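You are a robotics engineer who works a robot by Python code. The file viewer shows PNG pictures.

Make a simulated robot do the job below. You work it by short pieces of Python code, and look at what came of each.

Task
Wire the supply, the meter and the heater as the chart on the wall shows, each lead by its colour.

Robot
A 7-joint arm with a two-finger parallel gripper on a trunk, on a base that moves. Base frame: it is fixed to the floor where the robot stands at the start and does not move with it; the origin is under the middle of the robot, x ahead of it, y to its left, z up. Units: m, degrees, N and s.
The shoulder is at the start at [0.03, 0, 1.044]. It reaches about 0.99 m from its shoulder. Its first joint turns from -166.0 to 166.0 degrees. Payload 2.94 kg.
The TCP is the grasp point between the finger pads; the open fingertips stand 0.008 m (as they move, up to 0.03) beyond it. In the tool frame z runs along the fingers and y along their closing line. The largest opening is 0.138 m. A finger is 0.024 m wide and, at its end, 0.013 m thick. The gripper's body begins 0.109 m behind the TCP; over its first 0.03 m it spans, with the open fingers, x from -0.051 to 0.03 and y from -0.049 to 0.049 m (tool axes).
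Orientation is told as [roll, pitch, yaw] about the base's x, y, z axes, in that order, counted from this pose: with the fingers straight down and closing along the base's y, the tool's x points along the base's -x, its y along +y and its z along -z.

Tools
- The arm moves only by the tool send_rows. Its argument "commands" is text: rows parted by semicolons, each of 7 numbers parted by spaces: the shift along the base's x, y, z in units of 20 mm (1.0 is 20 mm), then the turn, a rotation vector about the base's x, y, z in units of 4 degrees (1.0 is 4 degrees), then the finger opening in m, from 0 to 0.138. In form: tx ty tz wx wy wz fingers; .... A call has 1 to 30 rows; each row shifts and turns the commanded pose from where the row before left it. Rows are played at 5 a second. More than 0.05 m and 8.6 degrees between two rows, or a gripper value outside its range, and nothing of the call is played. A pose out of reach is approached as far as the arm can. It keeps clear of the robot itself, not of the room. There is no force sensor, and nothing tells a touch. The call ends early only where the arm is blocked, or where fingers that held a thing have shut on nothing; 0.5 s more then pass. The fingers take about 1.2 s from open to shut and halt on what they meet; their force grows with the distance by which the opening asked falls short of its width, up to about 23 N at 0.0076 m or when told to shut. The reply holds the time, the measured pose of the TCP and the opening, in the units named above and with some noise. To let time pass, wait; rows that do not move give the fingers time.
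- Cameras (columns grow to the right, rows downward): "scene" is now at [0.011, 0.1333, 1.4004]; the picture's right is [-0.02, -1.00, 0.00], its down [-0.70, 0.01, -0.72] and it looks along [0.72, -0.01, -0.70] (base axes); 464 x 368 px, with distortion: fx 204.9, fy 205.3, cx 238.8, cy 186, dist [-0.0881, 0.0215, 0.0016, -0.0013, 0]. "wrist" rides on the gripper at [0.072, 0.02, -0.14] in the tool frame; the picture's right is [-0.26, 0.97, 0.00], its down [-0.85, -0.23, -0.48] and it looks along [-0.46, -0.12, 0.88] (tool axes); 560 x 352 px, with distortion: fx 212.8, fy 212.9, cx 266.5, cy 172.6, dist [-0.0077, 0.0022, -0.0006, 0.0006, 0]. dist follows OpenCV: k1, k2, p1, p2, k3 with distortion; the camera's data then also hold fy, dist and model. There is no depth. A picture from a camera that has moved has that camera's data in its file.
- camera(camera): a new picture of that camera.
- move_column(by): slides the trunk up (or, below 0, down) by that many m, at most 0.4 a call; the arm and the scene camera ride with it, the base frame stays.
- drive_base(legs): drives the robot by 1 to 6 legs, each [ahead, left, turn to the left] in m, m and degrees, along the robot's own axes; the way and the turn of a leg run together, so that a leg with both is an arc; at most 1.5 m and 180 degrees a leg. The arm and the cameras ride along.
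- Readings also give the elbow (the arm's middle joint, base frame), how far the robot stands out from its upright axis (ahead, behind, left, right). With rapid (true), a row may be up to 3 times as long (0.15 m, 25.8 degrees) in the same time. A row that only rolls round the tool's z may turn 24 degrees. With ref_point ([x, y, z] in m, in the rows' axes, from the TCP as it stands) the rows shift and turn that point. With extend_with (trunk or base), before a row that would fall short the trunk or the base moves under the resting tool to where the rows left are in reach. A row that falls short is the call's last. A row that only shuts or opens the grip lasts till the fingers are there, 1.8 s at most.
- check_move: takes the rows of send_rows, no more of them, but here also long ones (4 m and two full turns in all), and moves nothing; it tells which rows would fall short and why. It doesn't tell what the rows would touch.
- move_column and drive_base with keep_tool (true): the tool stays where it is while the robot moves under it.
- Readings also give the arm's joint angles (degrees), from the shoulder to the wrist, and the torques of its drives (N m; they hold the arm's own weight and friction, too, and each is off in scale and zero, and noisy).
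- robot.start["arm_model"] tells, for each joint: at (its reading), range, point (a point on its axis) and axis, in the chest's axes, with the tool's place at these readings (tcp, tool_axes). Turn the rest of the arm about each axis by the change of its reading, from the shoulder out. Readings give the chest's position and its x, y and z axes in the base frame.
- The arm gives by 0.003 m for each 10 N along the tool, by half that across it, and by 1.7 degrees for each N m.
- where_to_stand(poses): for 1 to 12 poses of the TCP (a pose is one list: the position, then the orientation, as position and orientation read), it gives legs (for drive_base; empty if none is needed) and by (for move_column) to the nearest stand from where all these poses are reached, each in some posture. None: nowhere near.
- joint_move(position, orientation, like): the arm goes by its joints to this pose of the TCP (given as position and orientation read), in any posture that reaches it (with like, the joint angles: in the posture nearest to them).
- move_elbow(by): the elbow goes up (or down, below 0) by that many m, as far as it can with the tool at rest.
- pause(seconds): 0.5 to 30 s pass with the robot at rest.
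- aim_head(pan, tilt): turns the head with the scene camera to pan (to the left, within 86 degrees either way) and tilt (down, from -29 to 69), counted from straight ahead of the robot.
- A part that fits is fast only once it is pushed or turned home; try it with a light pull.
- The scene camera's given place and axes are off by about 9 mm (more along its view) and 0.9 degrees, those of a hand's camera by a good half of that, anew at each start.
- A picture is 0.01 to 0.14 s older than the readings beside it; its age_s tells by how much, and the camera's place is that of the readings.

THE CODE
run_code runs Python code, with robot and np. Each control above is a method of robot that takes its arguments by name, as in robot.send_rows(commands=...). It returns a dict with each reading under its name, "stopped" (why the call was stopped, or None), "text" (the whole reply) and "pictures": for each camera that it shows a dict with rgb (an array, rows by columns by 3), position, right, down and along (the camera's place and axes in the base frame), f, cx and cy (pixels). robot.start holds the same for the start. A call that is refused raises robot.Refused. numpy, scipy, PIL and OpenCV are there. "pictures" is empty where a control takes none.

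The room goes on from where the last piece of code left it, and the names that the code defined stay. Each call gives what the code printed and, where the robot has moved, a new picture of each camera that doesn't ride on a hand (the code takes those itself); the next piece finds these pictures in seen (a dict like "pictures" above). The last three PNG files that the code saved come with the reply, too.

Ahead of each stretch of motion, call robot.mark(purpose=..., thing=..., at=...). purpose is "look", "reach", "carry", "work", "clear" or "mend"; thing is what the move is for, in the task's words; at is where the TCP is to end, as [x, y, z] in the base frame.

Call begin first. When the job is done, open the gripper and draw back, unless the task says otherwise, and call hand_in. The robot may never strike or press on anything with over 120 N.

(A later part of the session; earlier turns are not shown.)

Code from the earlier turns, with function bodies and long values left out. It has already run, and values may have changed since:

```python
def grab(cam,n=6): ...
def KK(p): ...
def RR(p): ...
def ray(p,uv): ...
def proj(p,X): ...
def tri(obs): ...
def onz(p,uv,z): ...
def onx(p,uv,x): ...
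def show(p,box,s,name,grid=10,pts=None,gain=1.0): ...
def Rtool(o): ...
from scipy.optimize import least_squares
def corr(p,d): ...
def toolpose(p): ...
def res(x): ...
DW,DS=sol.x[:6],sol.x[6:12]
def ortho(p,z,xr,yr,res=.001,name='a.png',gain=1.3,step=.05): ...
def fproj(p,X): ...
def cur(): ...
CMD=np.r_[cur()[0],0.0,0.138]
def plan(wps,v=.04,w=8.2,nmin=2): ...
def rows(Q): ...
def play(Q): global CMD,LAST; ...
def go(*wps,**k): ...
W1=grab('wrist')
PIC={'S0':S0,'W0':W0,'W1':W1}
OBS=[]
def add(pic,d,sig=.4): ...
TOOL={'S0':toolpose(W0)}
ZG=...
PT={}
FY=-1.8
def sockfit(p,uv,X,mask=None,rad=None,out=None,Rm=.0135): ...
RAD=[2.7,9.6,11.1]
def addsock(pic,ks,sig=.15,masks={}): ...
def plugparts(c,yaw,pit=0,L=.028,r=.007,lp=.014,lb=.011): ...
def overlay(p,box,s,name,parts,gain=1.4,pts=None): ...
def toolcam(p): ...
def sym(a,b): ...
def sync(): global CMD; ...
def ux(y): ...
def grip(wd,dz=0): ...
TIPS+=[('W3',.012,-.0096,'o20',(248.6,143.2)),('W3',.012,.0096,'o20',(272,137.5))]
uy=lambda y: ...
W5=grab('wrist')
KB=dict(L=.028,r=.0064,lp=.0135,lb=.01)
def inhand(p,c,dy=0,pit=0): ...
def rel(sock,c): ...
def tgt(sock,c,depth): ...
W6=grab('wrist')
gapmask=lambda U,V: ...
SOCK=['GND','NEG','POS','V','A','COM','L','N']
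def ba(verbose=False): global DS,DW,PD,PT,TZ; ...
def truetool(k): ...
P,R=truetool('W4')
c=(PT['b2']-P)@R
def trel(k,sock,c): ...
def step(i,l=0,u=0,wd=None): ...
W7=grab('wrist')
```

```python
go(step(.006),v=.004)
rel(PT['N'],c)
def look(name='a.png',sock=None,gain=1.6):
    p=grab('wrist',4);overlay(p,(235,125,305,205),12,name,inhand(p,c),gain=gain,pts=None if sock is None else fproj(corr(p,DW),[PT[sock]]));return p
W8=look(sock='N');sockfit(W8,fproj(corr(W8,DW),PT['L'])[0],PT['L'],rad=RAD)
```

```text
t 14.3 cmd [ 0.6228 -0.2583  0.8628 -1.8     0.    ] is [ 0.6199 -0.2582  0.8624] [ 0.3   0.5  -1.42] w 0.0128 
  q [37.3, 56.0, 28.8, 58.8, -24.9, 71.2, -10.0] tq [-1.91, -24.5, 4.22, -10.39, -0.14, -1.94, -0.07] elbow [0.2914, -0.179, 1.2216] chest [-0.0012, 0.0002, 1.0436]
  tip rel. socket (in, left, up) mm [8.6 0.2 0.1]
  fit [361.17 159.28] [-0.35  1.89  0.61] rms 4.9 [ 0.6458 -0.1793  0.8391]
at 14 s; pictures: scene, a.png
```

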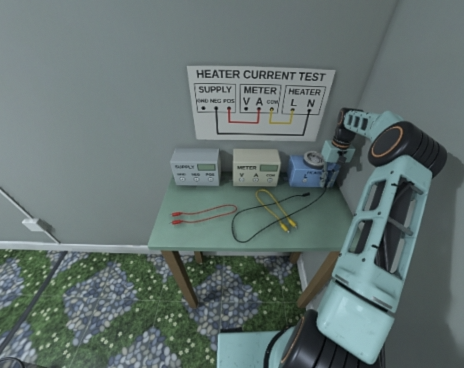

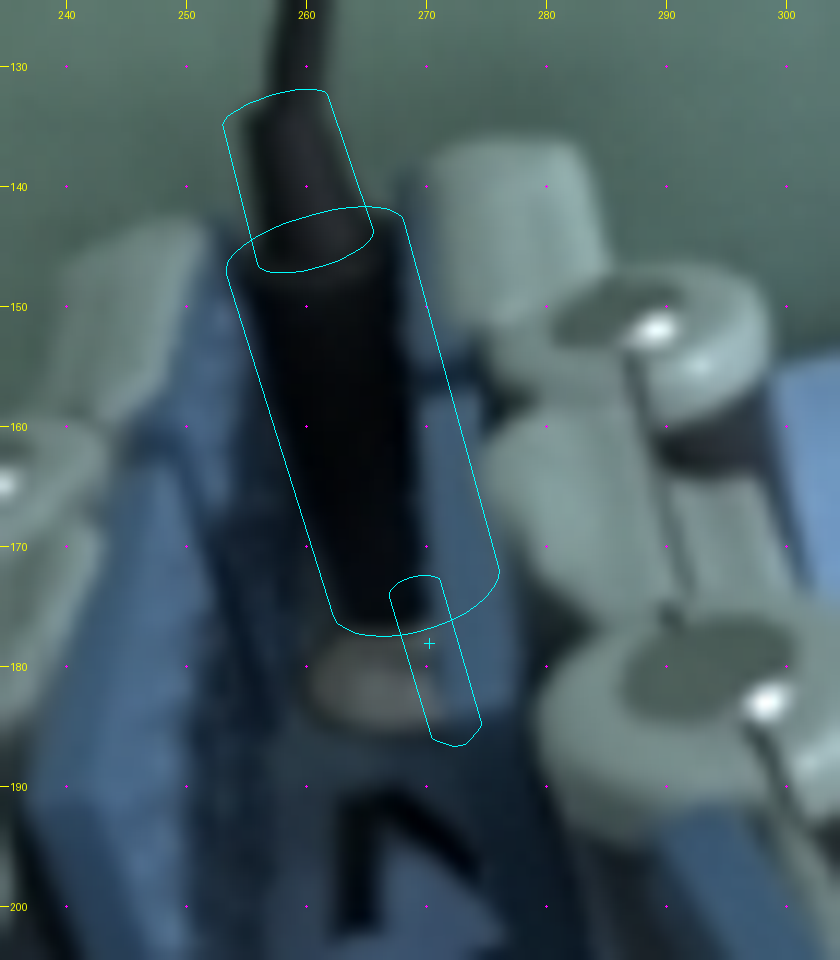

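```python
go(step(.008),v=.004)
rel(PT['N'],c)
W9=look(sock='N',gain=2.2);sockfit(W9,fproj(corr(W9,DW),PT['L'])[0],PT['L'],rad=RAD)
```

```text
t 15.4 cmd [ 0.6308 -0.2585  0.8628 -1.8     0.    ] is [ 0.6251 -0.259   0.8614] [ 0.32  0.69 -1.57] w 0.0128 
  q [36.4, 57.5, 28.6, 55.7, -24.9, 72.9, -10.3] tq [-2.62, -25.42, 3.98, -12.22, -0.25, -3.6, -0.07] elbow [0.2961, -0.1748, 1.2117] chest [-0.0008, 0.0002, 1.0441]
  tip rel. socket (in, left, up) mm [13.7 -0.5 -0.9]
  fit [360.79 153.15] [-0.78 -0.03  0.62] rms 4.9 [ 0.6458 -0.1797  0.8371]
at 15 s; pictures: scene, a.png
```

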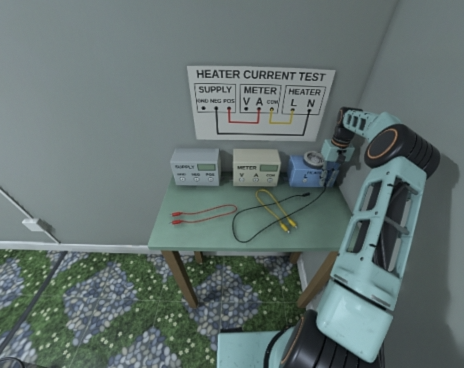

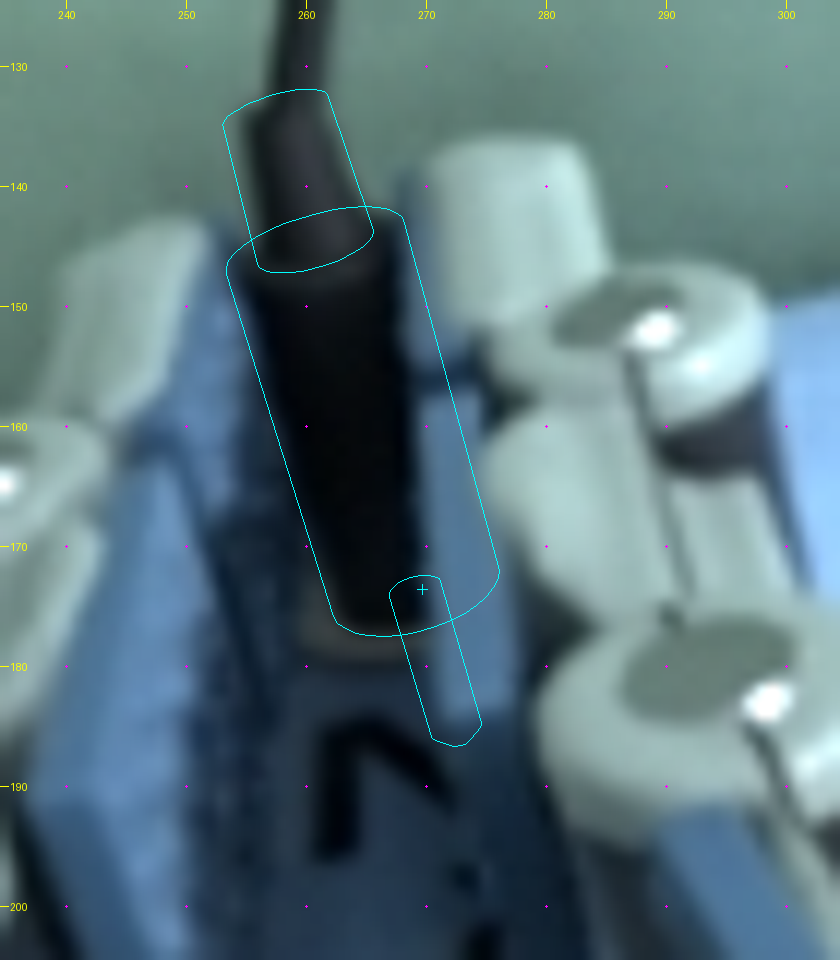

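```python
go(step(.0025),v=.004)
rel(PT['N'],c)
W10=look(sock='N',gain=2.2);sockfit(W10,fproj(corr(W10,DW),PT['L'])[0],PT['L'],rad=RAD)
```

```text
t 16.1 cmd [ 0.6333 -0.2586  0.8628 -1.8     0.    ] is [ 0.6252 -0.2584  0.8624] [ 0.37  0.97 -1.53] w 0.0128 
  q [36.2, 57.8, 28.5, 55.1, -24.9, 73.4, -10.4] tq [-3.68, -26.13, 4.65, -13.48, -0.21, -5.07, -0.08] elbow [0.2974, -0.1746, 1.2113] chest [-0.0013, 0.0003, 1.0441]
  tip rel. socket (in, left, up) mm [13.7  0.1 -0.2]
  fit [360.78 152.63] [ 0.26 -0.23  0.62] rms 5.3 [ 0.6459 -0.1786  0.8369]
at 16 s; pictures: scene, a.png
```

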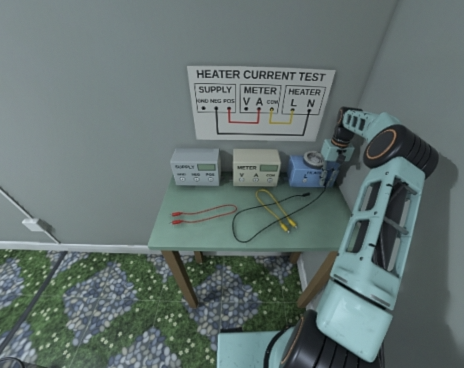

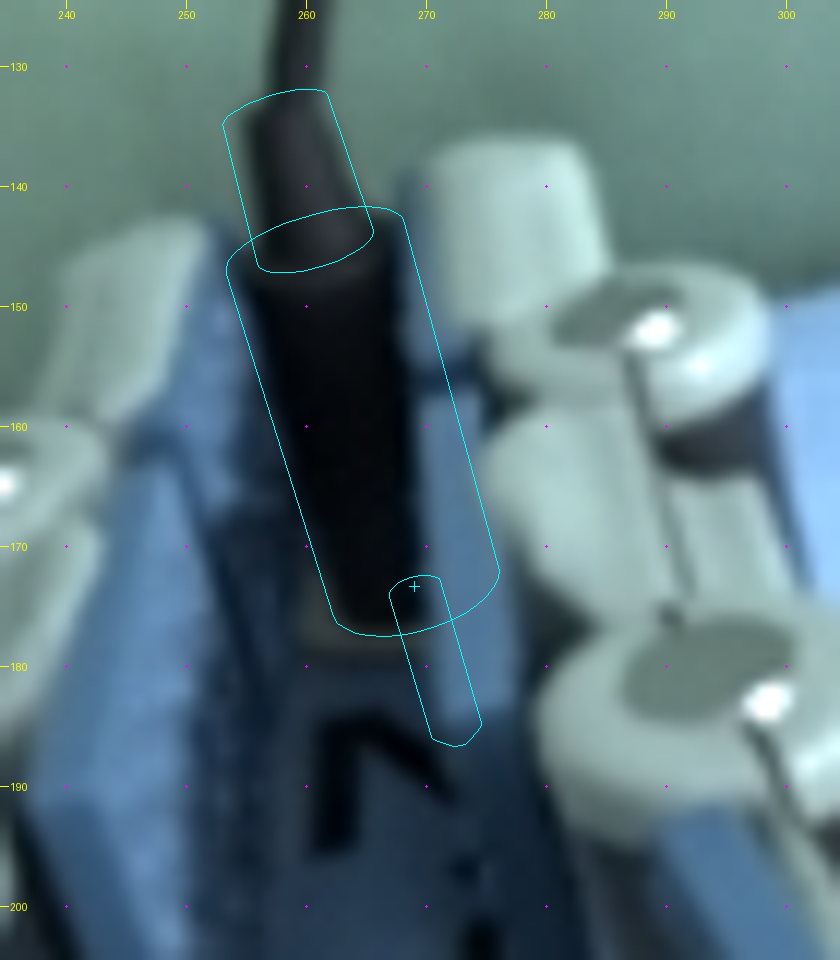

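```python
go(step(-.0095),v=.006)
rel(PT['N'],c)
W10=look(sock='N',gain=2.2);sockfit(W10,fproj(corr(W10,DW),PT['L'])[0],PT['L'],rad=RAD)
overlay(W10,(300,55,380,115),12,'b.png',plugparts(PT['b1'],-71.5,**KB),gain=1.6)
```

```text
t 17.1 cmd [ 0.6238 -0.2583  0.8628 -1.8     0.    ] is [ 0.6261 -0.2582  0.8613] [ 0.23 -0.11 -1.53] w 0.0128 
  q [37.0, 56.3, 28.6, 58.1, -24.7, 70.9, -10.1] tq [0.91, -24.48, 2.42, -8.13, -0.42, 1.16, -0.08] elbow [0.2917, -0.1785, 1.2168] chest [0.001, -0.0007, 1.0435]
  tip rel. socket (in, left, up) mm [15.1  0.3 -0.7]
  fit [360.9  152.81] [-0.56  1.86  0.65] rms 4.6 [ 0.6458 -0.1795  0.839 ]
at 17 s; pictures: scene, a.png, b.png
```

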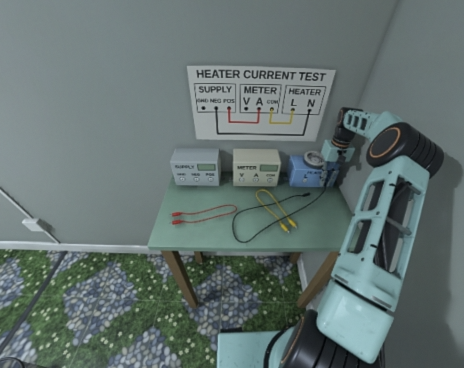

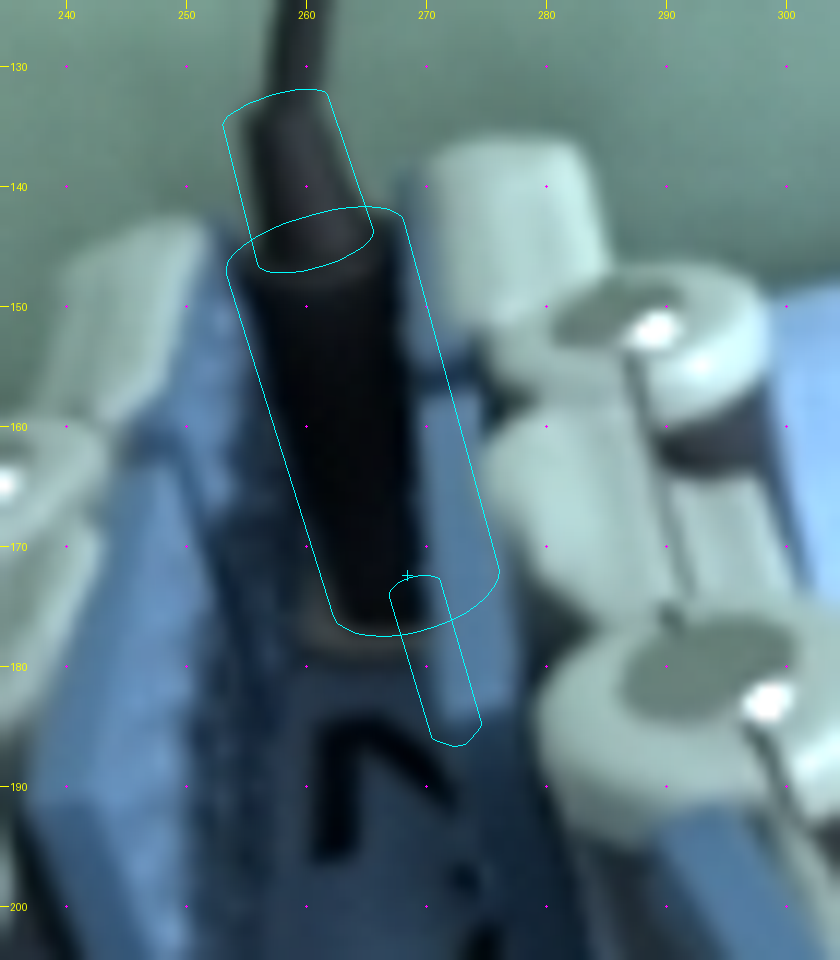

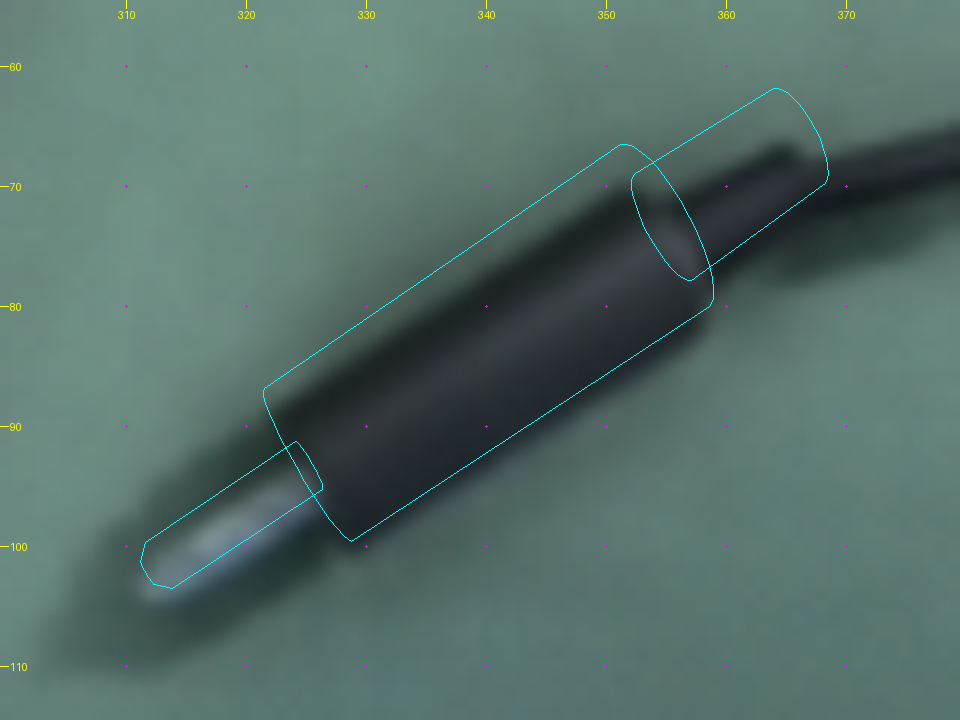

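```python
rim={'W2':[(404.5,258),(420,228),(460,200),(500,186.5),(530,184.5),(556,189)],'W6':[(328,253),(355,248.5),(380,251),(405,261)],'W1':[(311.5,262),(315,247),(326,238)],'S0':[(303.3,157),(327.3,159),(313.5,150.3),(316.5,165.7)]}
def f(x):
    return [np.linalg.norm(onz(corr(PIC[k],DW if k[0]=='W' else DS),uv,x[2])[:2]-x[:2])-x[3] for k in rim for uv in rim[k]]
s=least_squares(f,[.69,-.22,.92,.045]);print(s.x,s.fun)
```

```text
[ 0.7009 -0.2247  0.913   0.0524] [-0.0012  0.001   0.0007 -0.0004 -0.0021 -0.003  -0.0009  0.0001 -0.0001  0.0001 -0.0018  0.0008  0.0021 -0.0002 -0.0022  0.0039  0.0033]
at 17 s; pictures: none, as the robot has not moved
```

```python
robot.mark(purpose='clear',thing='black lead plug in heater N',at=step(-.005,0,.025)[:3])
a=np.array(step(.001,wd=.024));play(np.array([CMD,a,a]))
g=PT['b1']-.0045*ux(-72.5)
robot.mark(purpose='reach',thing='black lead, second plug',at=[g[0],g[1],.829])
go(step(-.005,0,.024),[.598,-.205,.882,-48,.022],[g[0],g[1],.856,-72.5,.021],[g[0],g[1],.8305,-72.5,.021],v=.025)
W11=grab('wrist')
overlay(W11,(215,105,315,205),10,'a.png',plugparts(PT['b1'],-72.5,**KB))
show(W11,(0,0,560,352),2.5,'b.png',grid=20,gain=1.2)
```

```text
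t 17.9 cmd [ 0.6248 -0.2583  0.8628 -1.8     0.024 ] is [ 0.624  -0.26    0.8629] [ 0.16 -0.19 -2.03] w 0.0235 
  q [37.1, 56.2, 28.6, 58.2, -24.6, 70.9, -9.7] tq [-1.38, -22.74, 2.73, -7.9, -0.11, 0.03, -0.1] elbow [0.2897, -0.1776, 1.218] chest [0.0007, 0.0009, 1.0438]
t 21.2 cmd [  0.5923  -0.1759   0.8305 -72.5      0.021 ] is [ 0.5916 -0.1757  0.8312] [ -0.01  -0.24 -72.6 ] w 0.0205 
  q [27.3, 46.3, 15.7, 79.4, -13.9, 56.1, 64.2] tq [-1.33, -21.46, 1.99, -7.45, -0.11, 0.02, -0.2] elbow [0.2853, -0.1204, 1.2696] chest [-0.0002, -0.0008, 1.044]
at 21 s; pictures: scene, a.png, b.png
```

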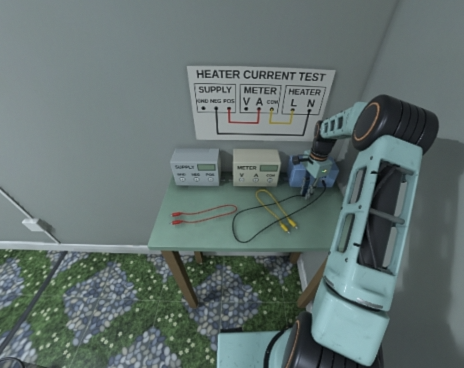

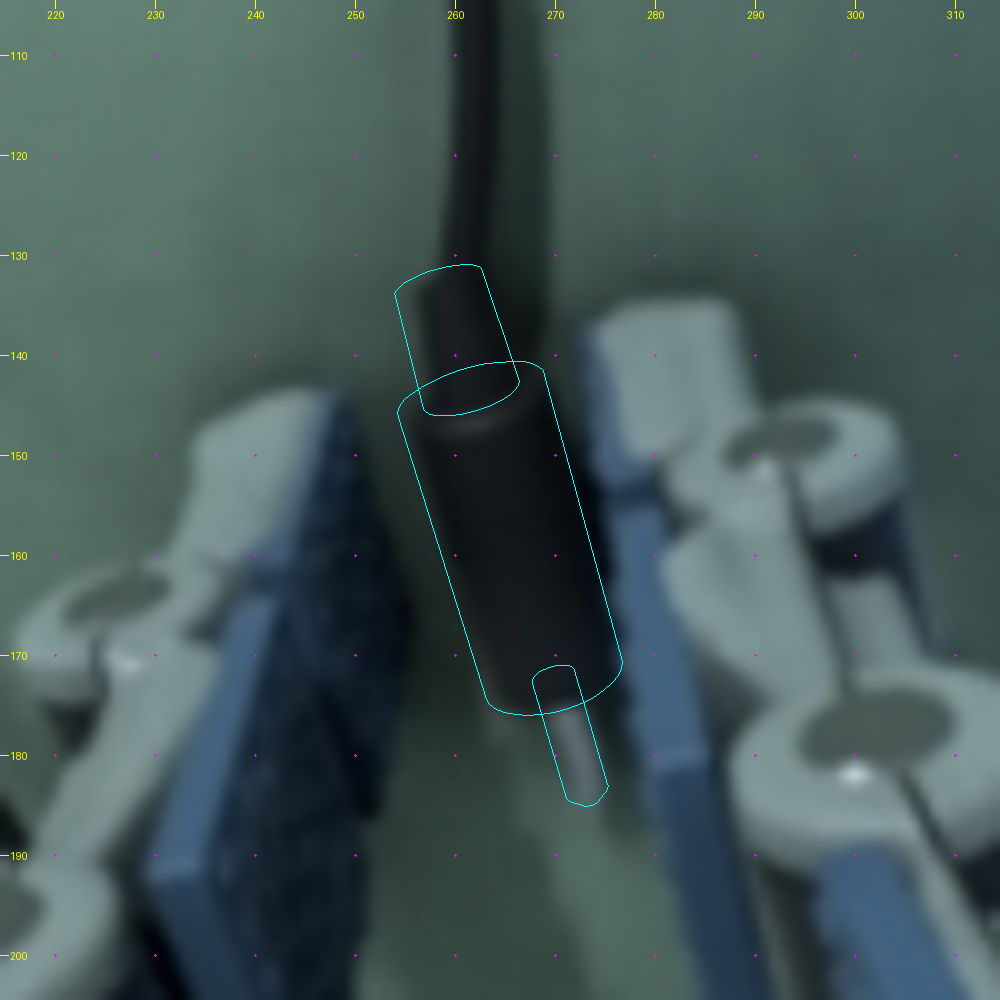

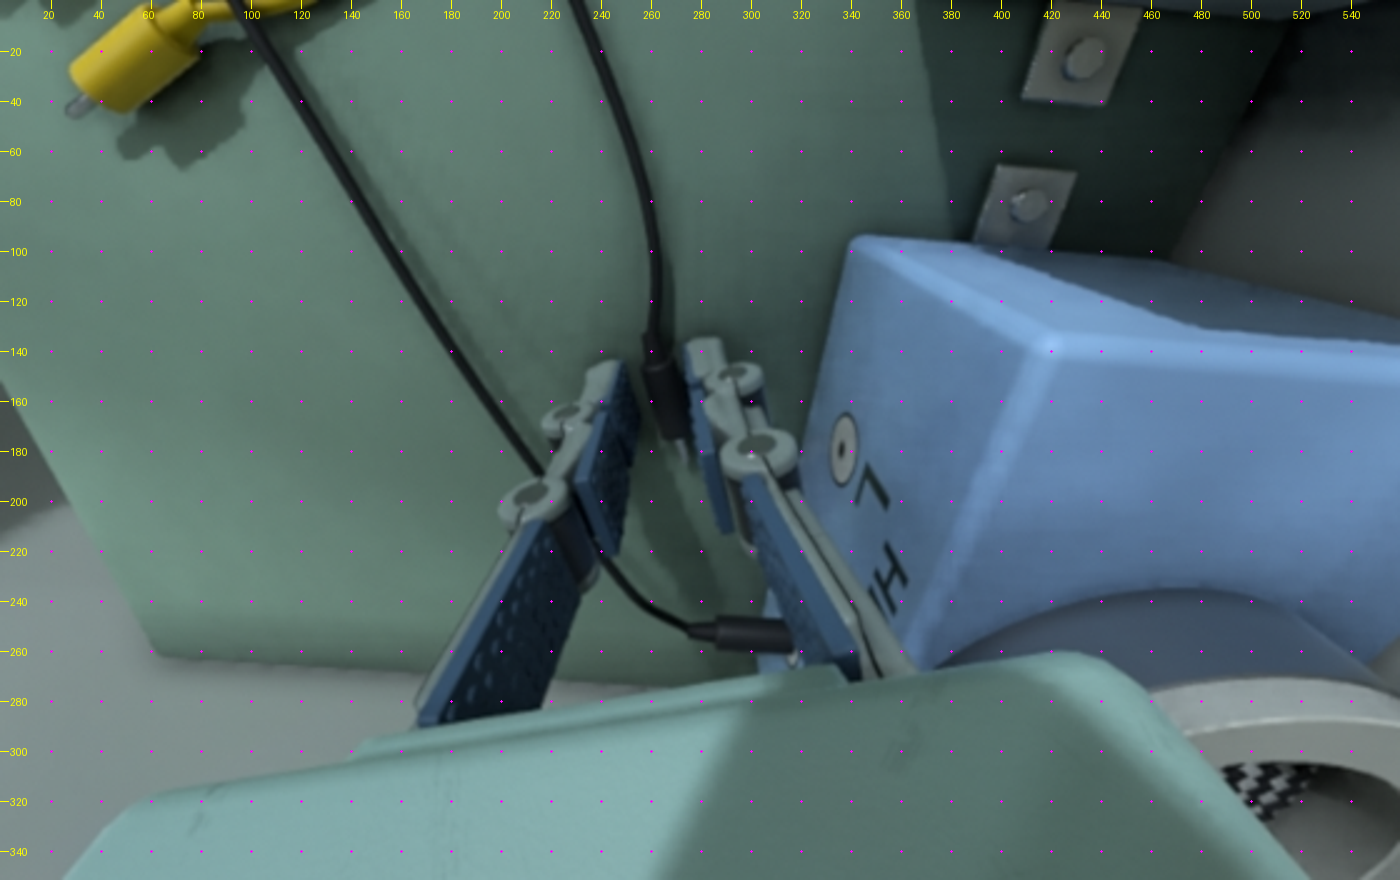

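```python
grip(0,-.0023)
W12=grab('wrist');PIC['W11']=W11;PIC['W12']=W12
addsock('W11',['L']);addsock('W12',['L']);add('W11',{'b1':fproj(corr(W11,DW),PT['b1'])[0]+[.6,0]},.4)
P,R=toolpose(W12);c=(PT['b1']-P)@R;print(c);c[1]=0
overlay(W12,(240,125,295,195),14,'a.png',inhand(W12,c),gain=2)
show(W1,(265,50,325,120),14,'b.png',gain=1.6)
S=grab('scene');ortho(corr(S,DS),.802,(.3,.8),(-.4,.48),.00065,name='c.png');
```

```text
t 21.8 cmd [  0.5923  -0.1759   0.8282 -72.5      0.    ] is [ 0.5917 -0.1756  0.8309] [  0.05  -0.25 -72.6 ] w 0.0126 
  q [27.3, 46.3, 15.7, 79.4, -13.8, 56.0, 64.2] tq [-1.42, -18.29, 1.71, -7.24, 0.0, -0.03, -0.1] elbow [0.2853, -0.1204, 1.2696] chest [-0.0005, -0.0007, 1.0441]
W11 L  fit [336.65 179.4 ] [0.03 0.32 0.66] rms 4.8 [ 0.6459 -0.1789  0.8375]
W12 L  fit [336.74 179.5 ] [0.24 0.4  0.67] rms 4.5 [ 0.6459 -0.1787  0.8376]
[-0.0048  0.0005  0.0269]
at 22 s; pictures: scene, a.png, b.png, c.png
```

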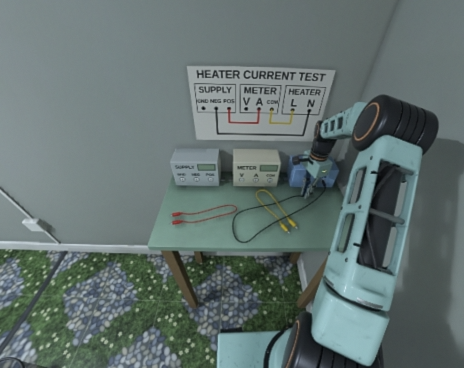

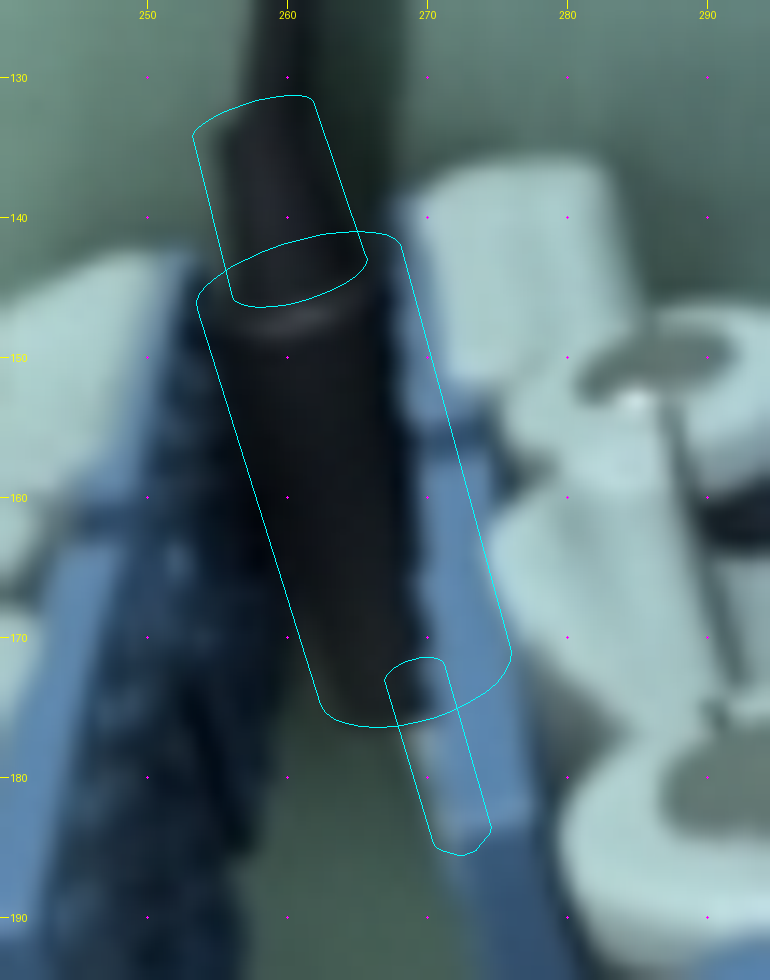

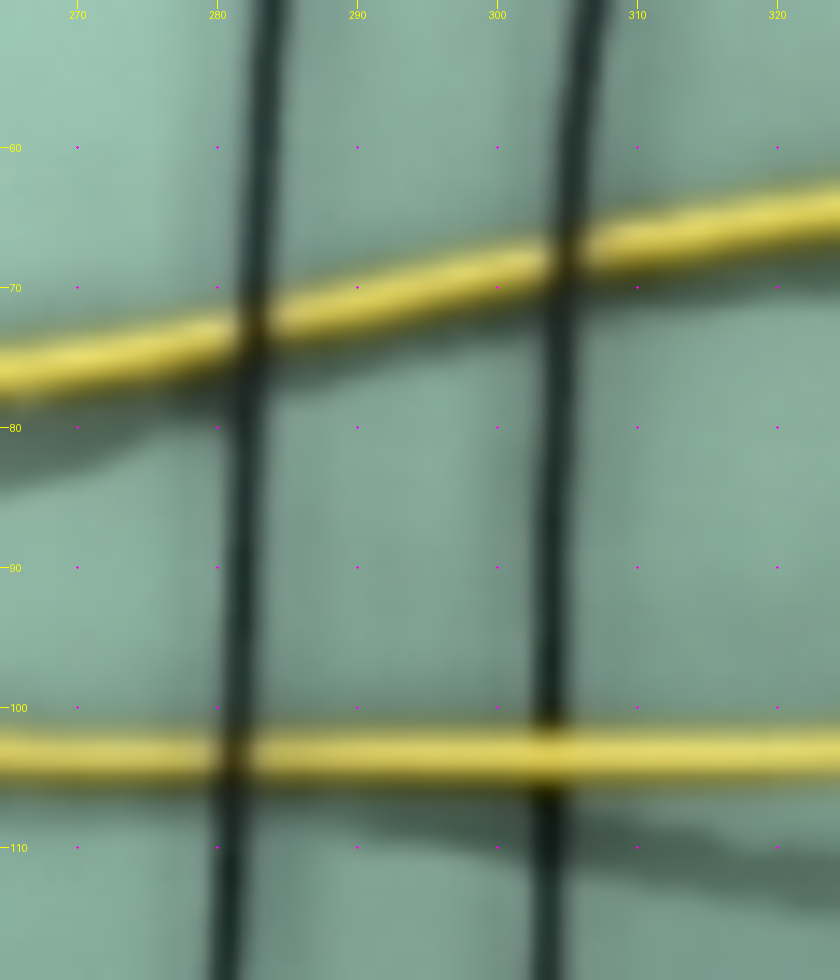

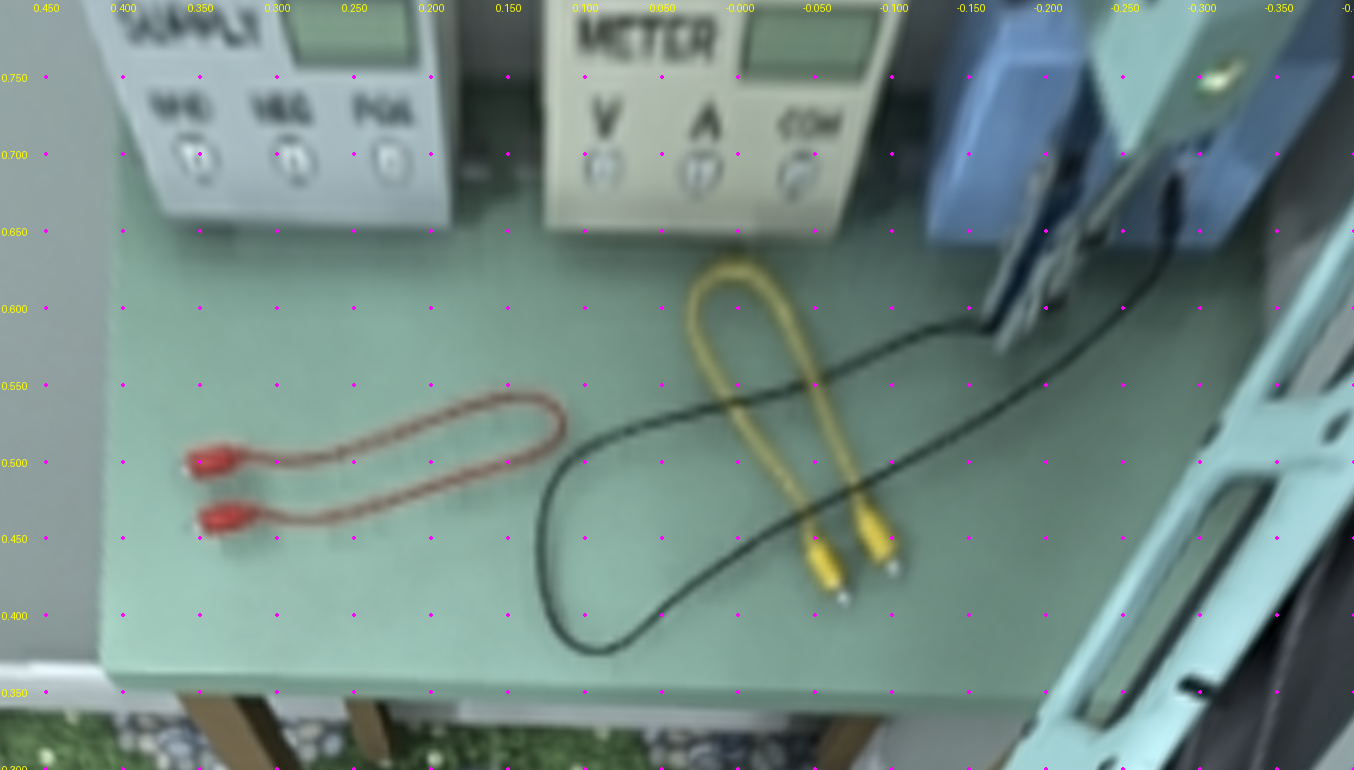

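```python
robot.mark(purpose='mend',thing='black lead, second plug: deeper grip',at=CMD[:3].tolist())
grip(.016)
```

```text
t 22.8 cmd [  0.5923  -0.1759   0.8282 -72.5      0.016 ] is [ 0.591  -0.1752  0.8285] [ -0.08  -0.13 -72.54] w 0.0159 
  q [27.3, 46.4, 15.7, 79.5, -13.9, 55.9, 64.2] tq [-1.5, -20.47, 1.7, -7.77, 0.02, -0.14, -0.08] elbow [0.2854, -0.119, 1.2703] chest [-0.0003, -0.0008, 1.044]
at 23 s; pictures: scene
```

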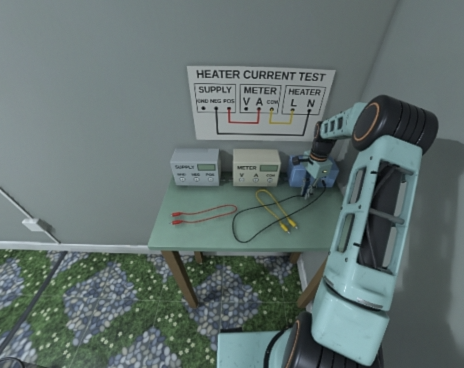

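```python
grip(0)
W12=grab('wrist');PIC['W12']=W12;addsock('W12',['L'])
P,R=toolpose(W12);c=(PT['b1']-P)@R;print(c);c[1]=0
overlay(W12,(240,125,295,195),14,'a.png',inhand(W12,c),gain=2)
robot.mark(purpose='carry',thing='black lead plug to supply NEG',at=tgt(PT['NEG'],c,.0137).tolist())
go([.588,-.165,.862,-62,0],[.575,-.06,.885,-20,0],[.575,.08,.885,FY,0],v=.028)
W13=grab('wrist');show(W13,(0,0,560,352),2.5,'b.png',grid=20,gain=1.2)
S=grab('scene');ortho(corr(S,DS),.802,(.3,.8),(-.4,.48),.00065,name='c.png');
```

```text
t 23.8 cmd [  0.5923  -0.1759   0.8282 -72.5      0.    ] is [ 0.5911 -0.1752  0.8284] [ -0.1   -0.11 -72.53] w 0.0127 
  q [27.3, 46.4, 15.7, 79.5, -13.8, 55.9, 64.2] tq [-0.99, -20.69, 2.23, -7.93, -0.09, 0.03, -0.11] elbow [0.2854, -0.119, 1.2703] chest [-0.0002, -0.0008, 1.044]
W12 L  fit [337.54 180.84] [ 0.04 -1.61  0.66] rms 4.6 [ 0.6459 -0.1789  0.8356]
[-0.0055  0.001   0.0244]
t 27.0 cmd [ 0.575  0.08   0.885 -1.8    0.   ] is [0.5737 0.0804 0.8867] [-0.04  0.08 -1.84] w 0.0127 
  q [14.0, 39.6, 33.3, 87.1, -23.7, 60.5, 26.9] tq [-0.7, -17.92, 2.97, -7.71, 0.01, 0.01, -0.16] elbow [0.2817, -0.0438, 1.3047] chest [-0.0002, -0.0007, 1.0438]
at 27 s; pictures: scene, a.png, b.png, c.png
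```

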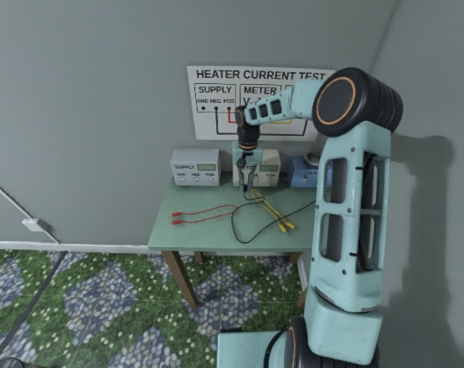

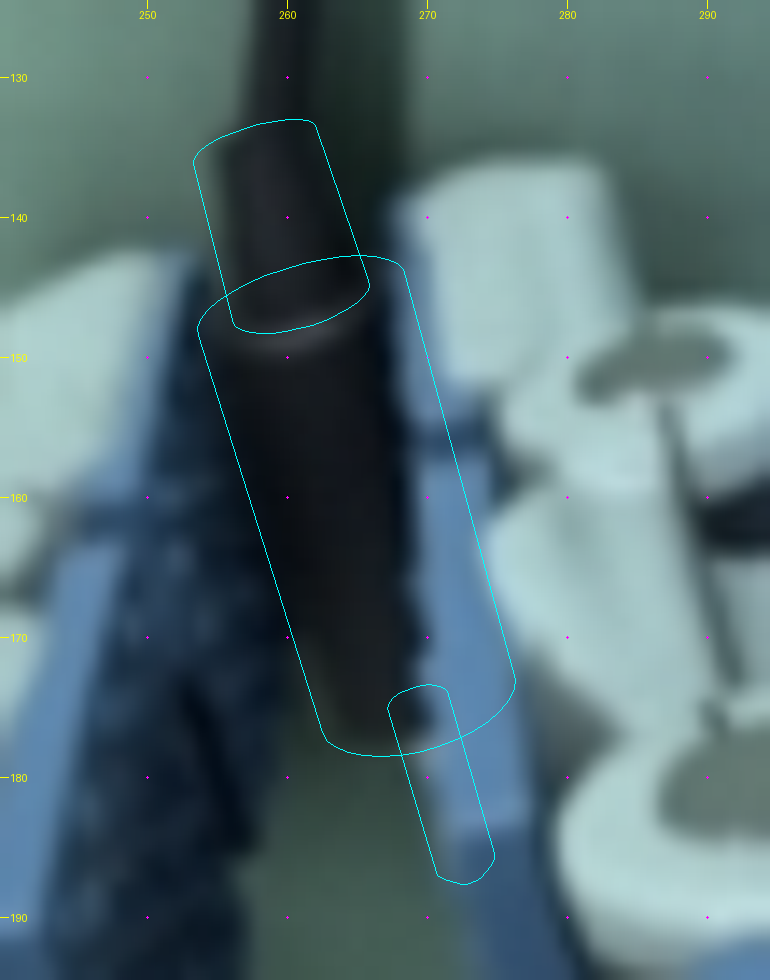

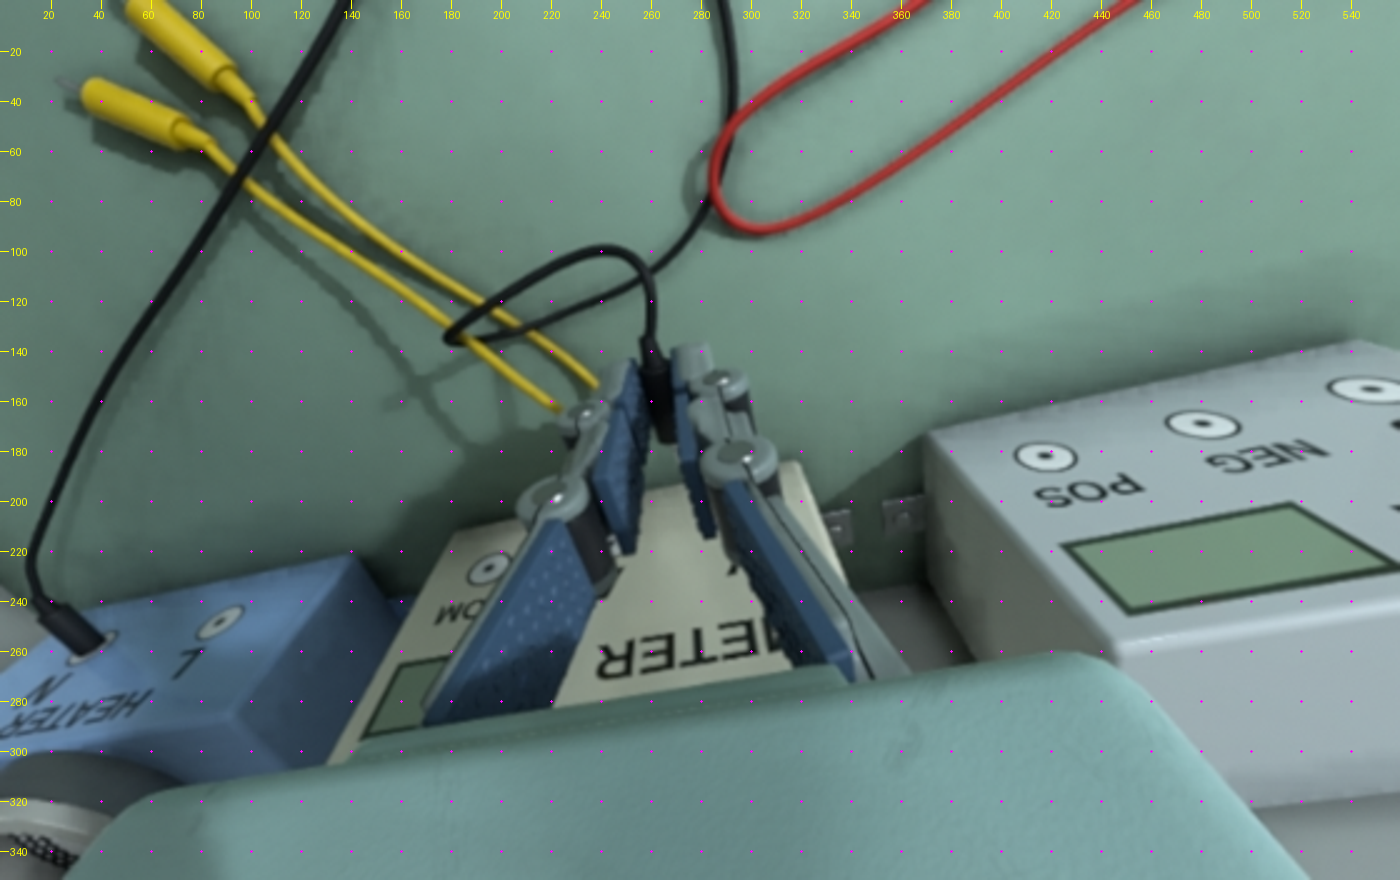

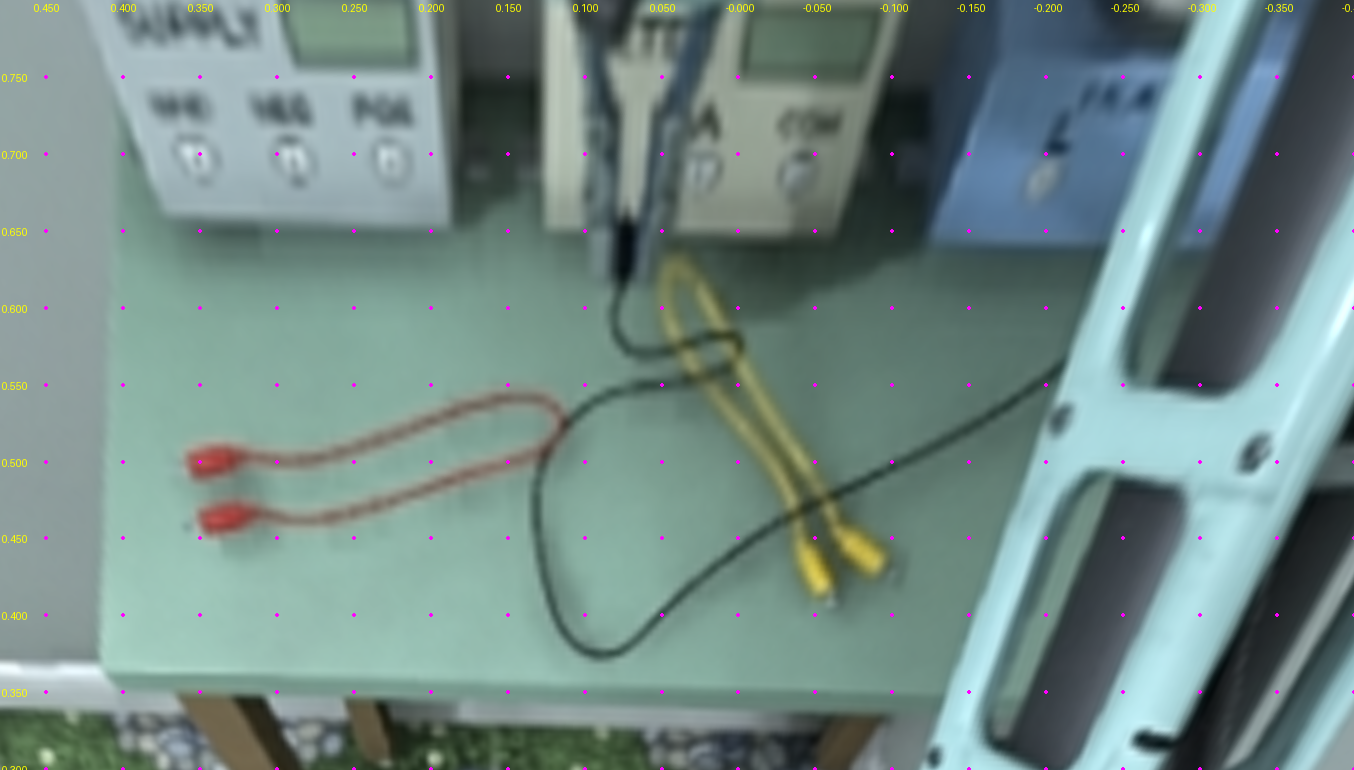

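```python
PIC['W13']=W13;addsock('W13',['L','COM','POS','NEG'])
del PIC['W7'];OBS[:]=[o for o in OBS if o[0]!='W7']
ba()
P,R=truetool('W12');c=(PT['b1']-P)@R;print(c);c[1]=0
go([.585,.235,.872,FY,0],[*tgt(PT['NEG'],c,-.018),FY,0],[*tgt(PT['NEG'],c,-.005),FY,0],v=.025)
rel(PT['NEG'],c)
W14=look(sock='NEG');show(W14,(0,0,560,352),2.5,'b.png',grid=20,gain=1.2)
S=grab('scene');ortho(corr(S,DS),.802,(.3,.8),(-.4,.48),.00065,name='c.png');
```

```text
W13 L  fit [ 87.6  248.34] [-1.1  -1.1   0.73] rms 3.5 [ 0.6458 -0.18    0.8361]
W13 COM  fit [195.37 226.91] [0.72 0.71 0.69] rms 6.2 [ 0.6497 -0.0279  0.8379]
W13 POS  fit [417.54 182.06] [-0.42  1.92  0.69] rms 5.4 [0.6572 0.2207 0.8391]
W13 NEG  fit [480.25 169.25] [-0.94  2.11  0.7 ] rms 5.6 [0.659  0.28   0.8393]
S0 rms 0.22 {}; W0 rms 0.14 {}; W1 rms 0.15 {}; W2 rms 0.10 {}; W3 rms 0.21 {}; W4 rms 0.02 {}; W5 rms 0.07 {}; W6 rms 0.04 {}; W11 rms 0.15 {}; W12 rms 0.02 {}; W13 rms 0.04 {}; 
cost 28.4629054079303 DW [ 0.0018  0.0017 -0.0006 -0.0038  0.0017 -0.0112]
dz 0.033286683827581376 0.0005370880026163063
A [0.6521 0.0315 0.8372] [0.0005 0.0004 0.001 ]
COM [ 0.6503 -0.0285  0.8371] [0.0004 0.0004 0.001 ]
GND [0.6616 0.3414 0.8372] [0.001  0.0007 0.001 ]
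L [ 0.6458 -0.1786  0.8371] [0.0004 0.0004 0.001 ]
N [ 0.6432 -0.2585  0.8372] [0.0004 0.0005 0.001 ]
NEG [0.6598 0.2815 0.8372] [0.0009 0.0006 0.001 ]
POS [0.658  0.2215 0.8372] [0.0008 0.0006 0.001 ]
V [0.6539 0.0914 0.8372] [0.0006 0.0005 0.001 ]
b1 [ 0.5937 -0.1799  0.8039] [0.0004 0.0004 0.0011]
b2 [ 0.5545 -0.1922  0.8039] [0.0004 0.0006 0.0012]
r1 [0.4991 0.3435 0.8038] [0.0018 0.0014 0.0012]
r2 [0.4617 0.3357 0.8038] [0.0017 0.0014 0.0012]
y1 [ 0.4288 -0.0545  0.8039] [0.0008 0.0009 0.0012]
y2 [ 0.4486 -0.0889  0.8037] [0.0007 0.0005 0.0012]
y2t [ 0.4255 -0.102   0.8032] [0.0011 0.0005 0.0018]
[-0.0046  0.0009  0.0249]
t 29.6 cmd [ 0.6227  0.2826  0.862  -1.8     0.    ] is [0.62   0.2813 0.8631] [-0.01 -0.1  -1.85] w 0.0127 
  q [-12.0, 57.9, 30.2, 55.4, -26.5, 72.5, 39.6] tq [-1.42, -23.65, 3.36, -8.26, -0.07, 0.11, -0.06] elbow [0.3418, 0.0846, 1.2119] chest [0.0002, -0.0004, 1.043]
  tip rel. socket (in, left, up) mm [-7.7 -1.4  1.4]
at 30 s; pictures: scene, a.png, b.png, c.png
```

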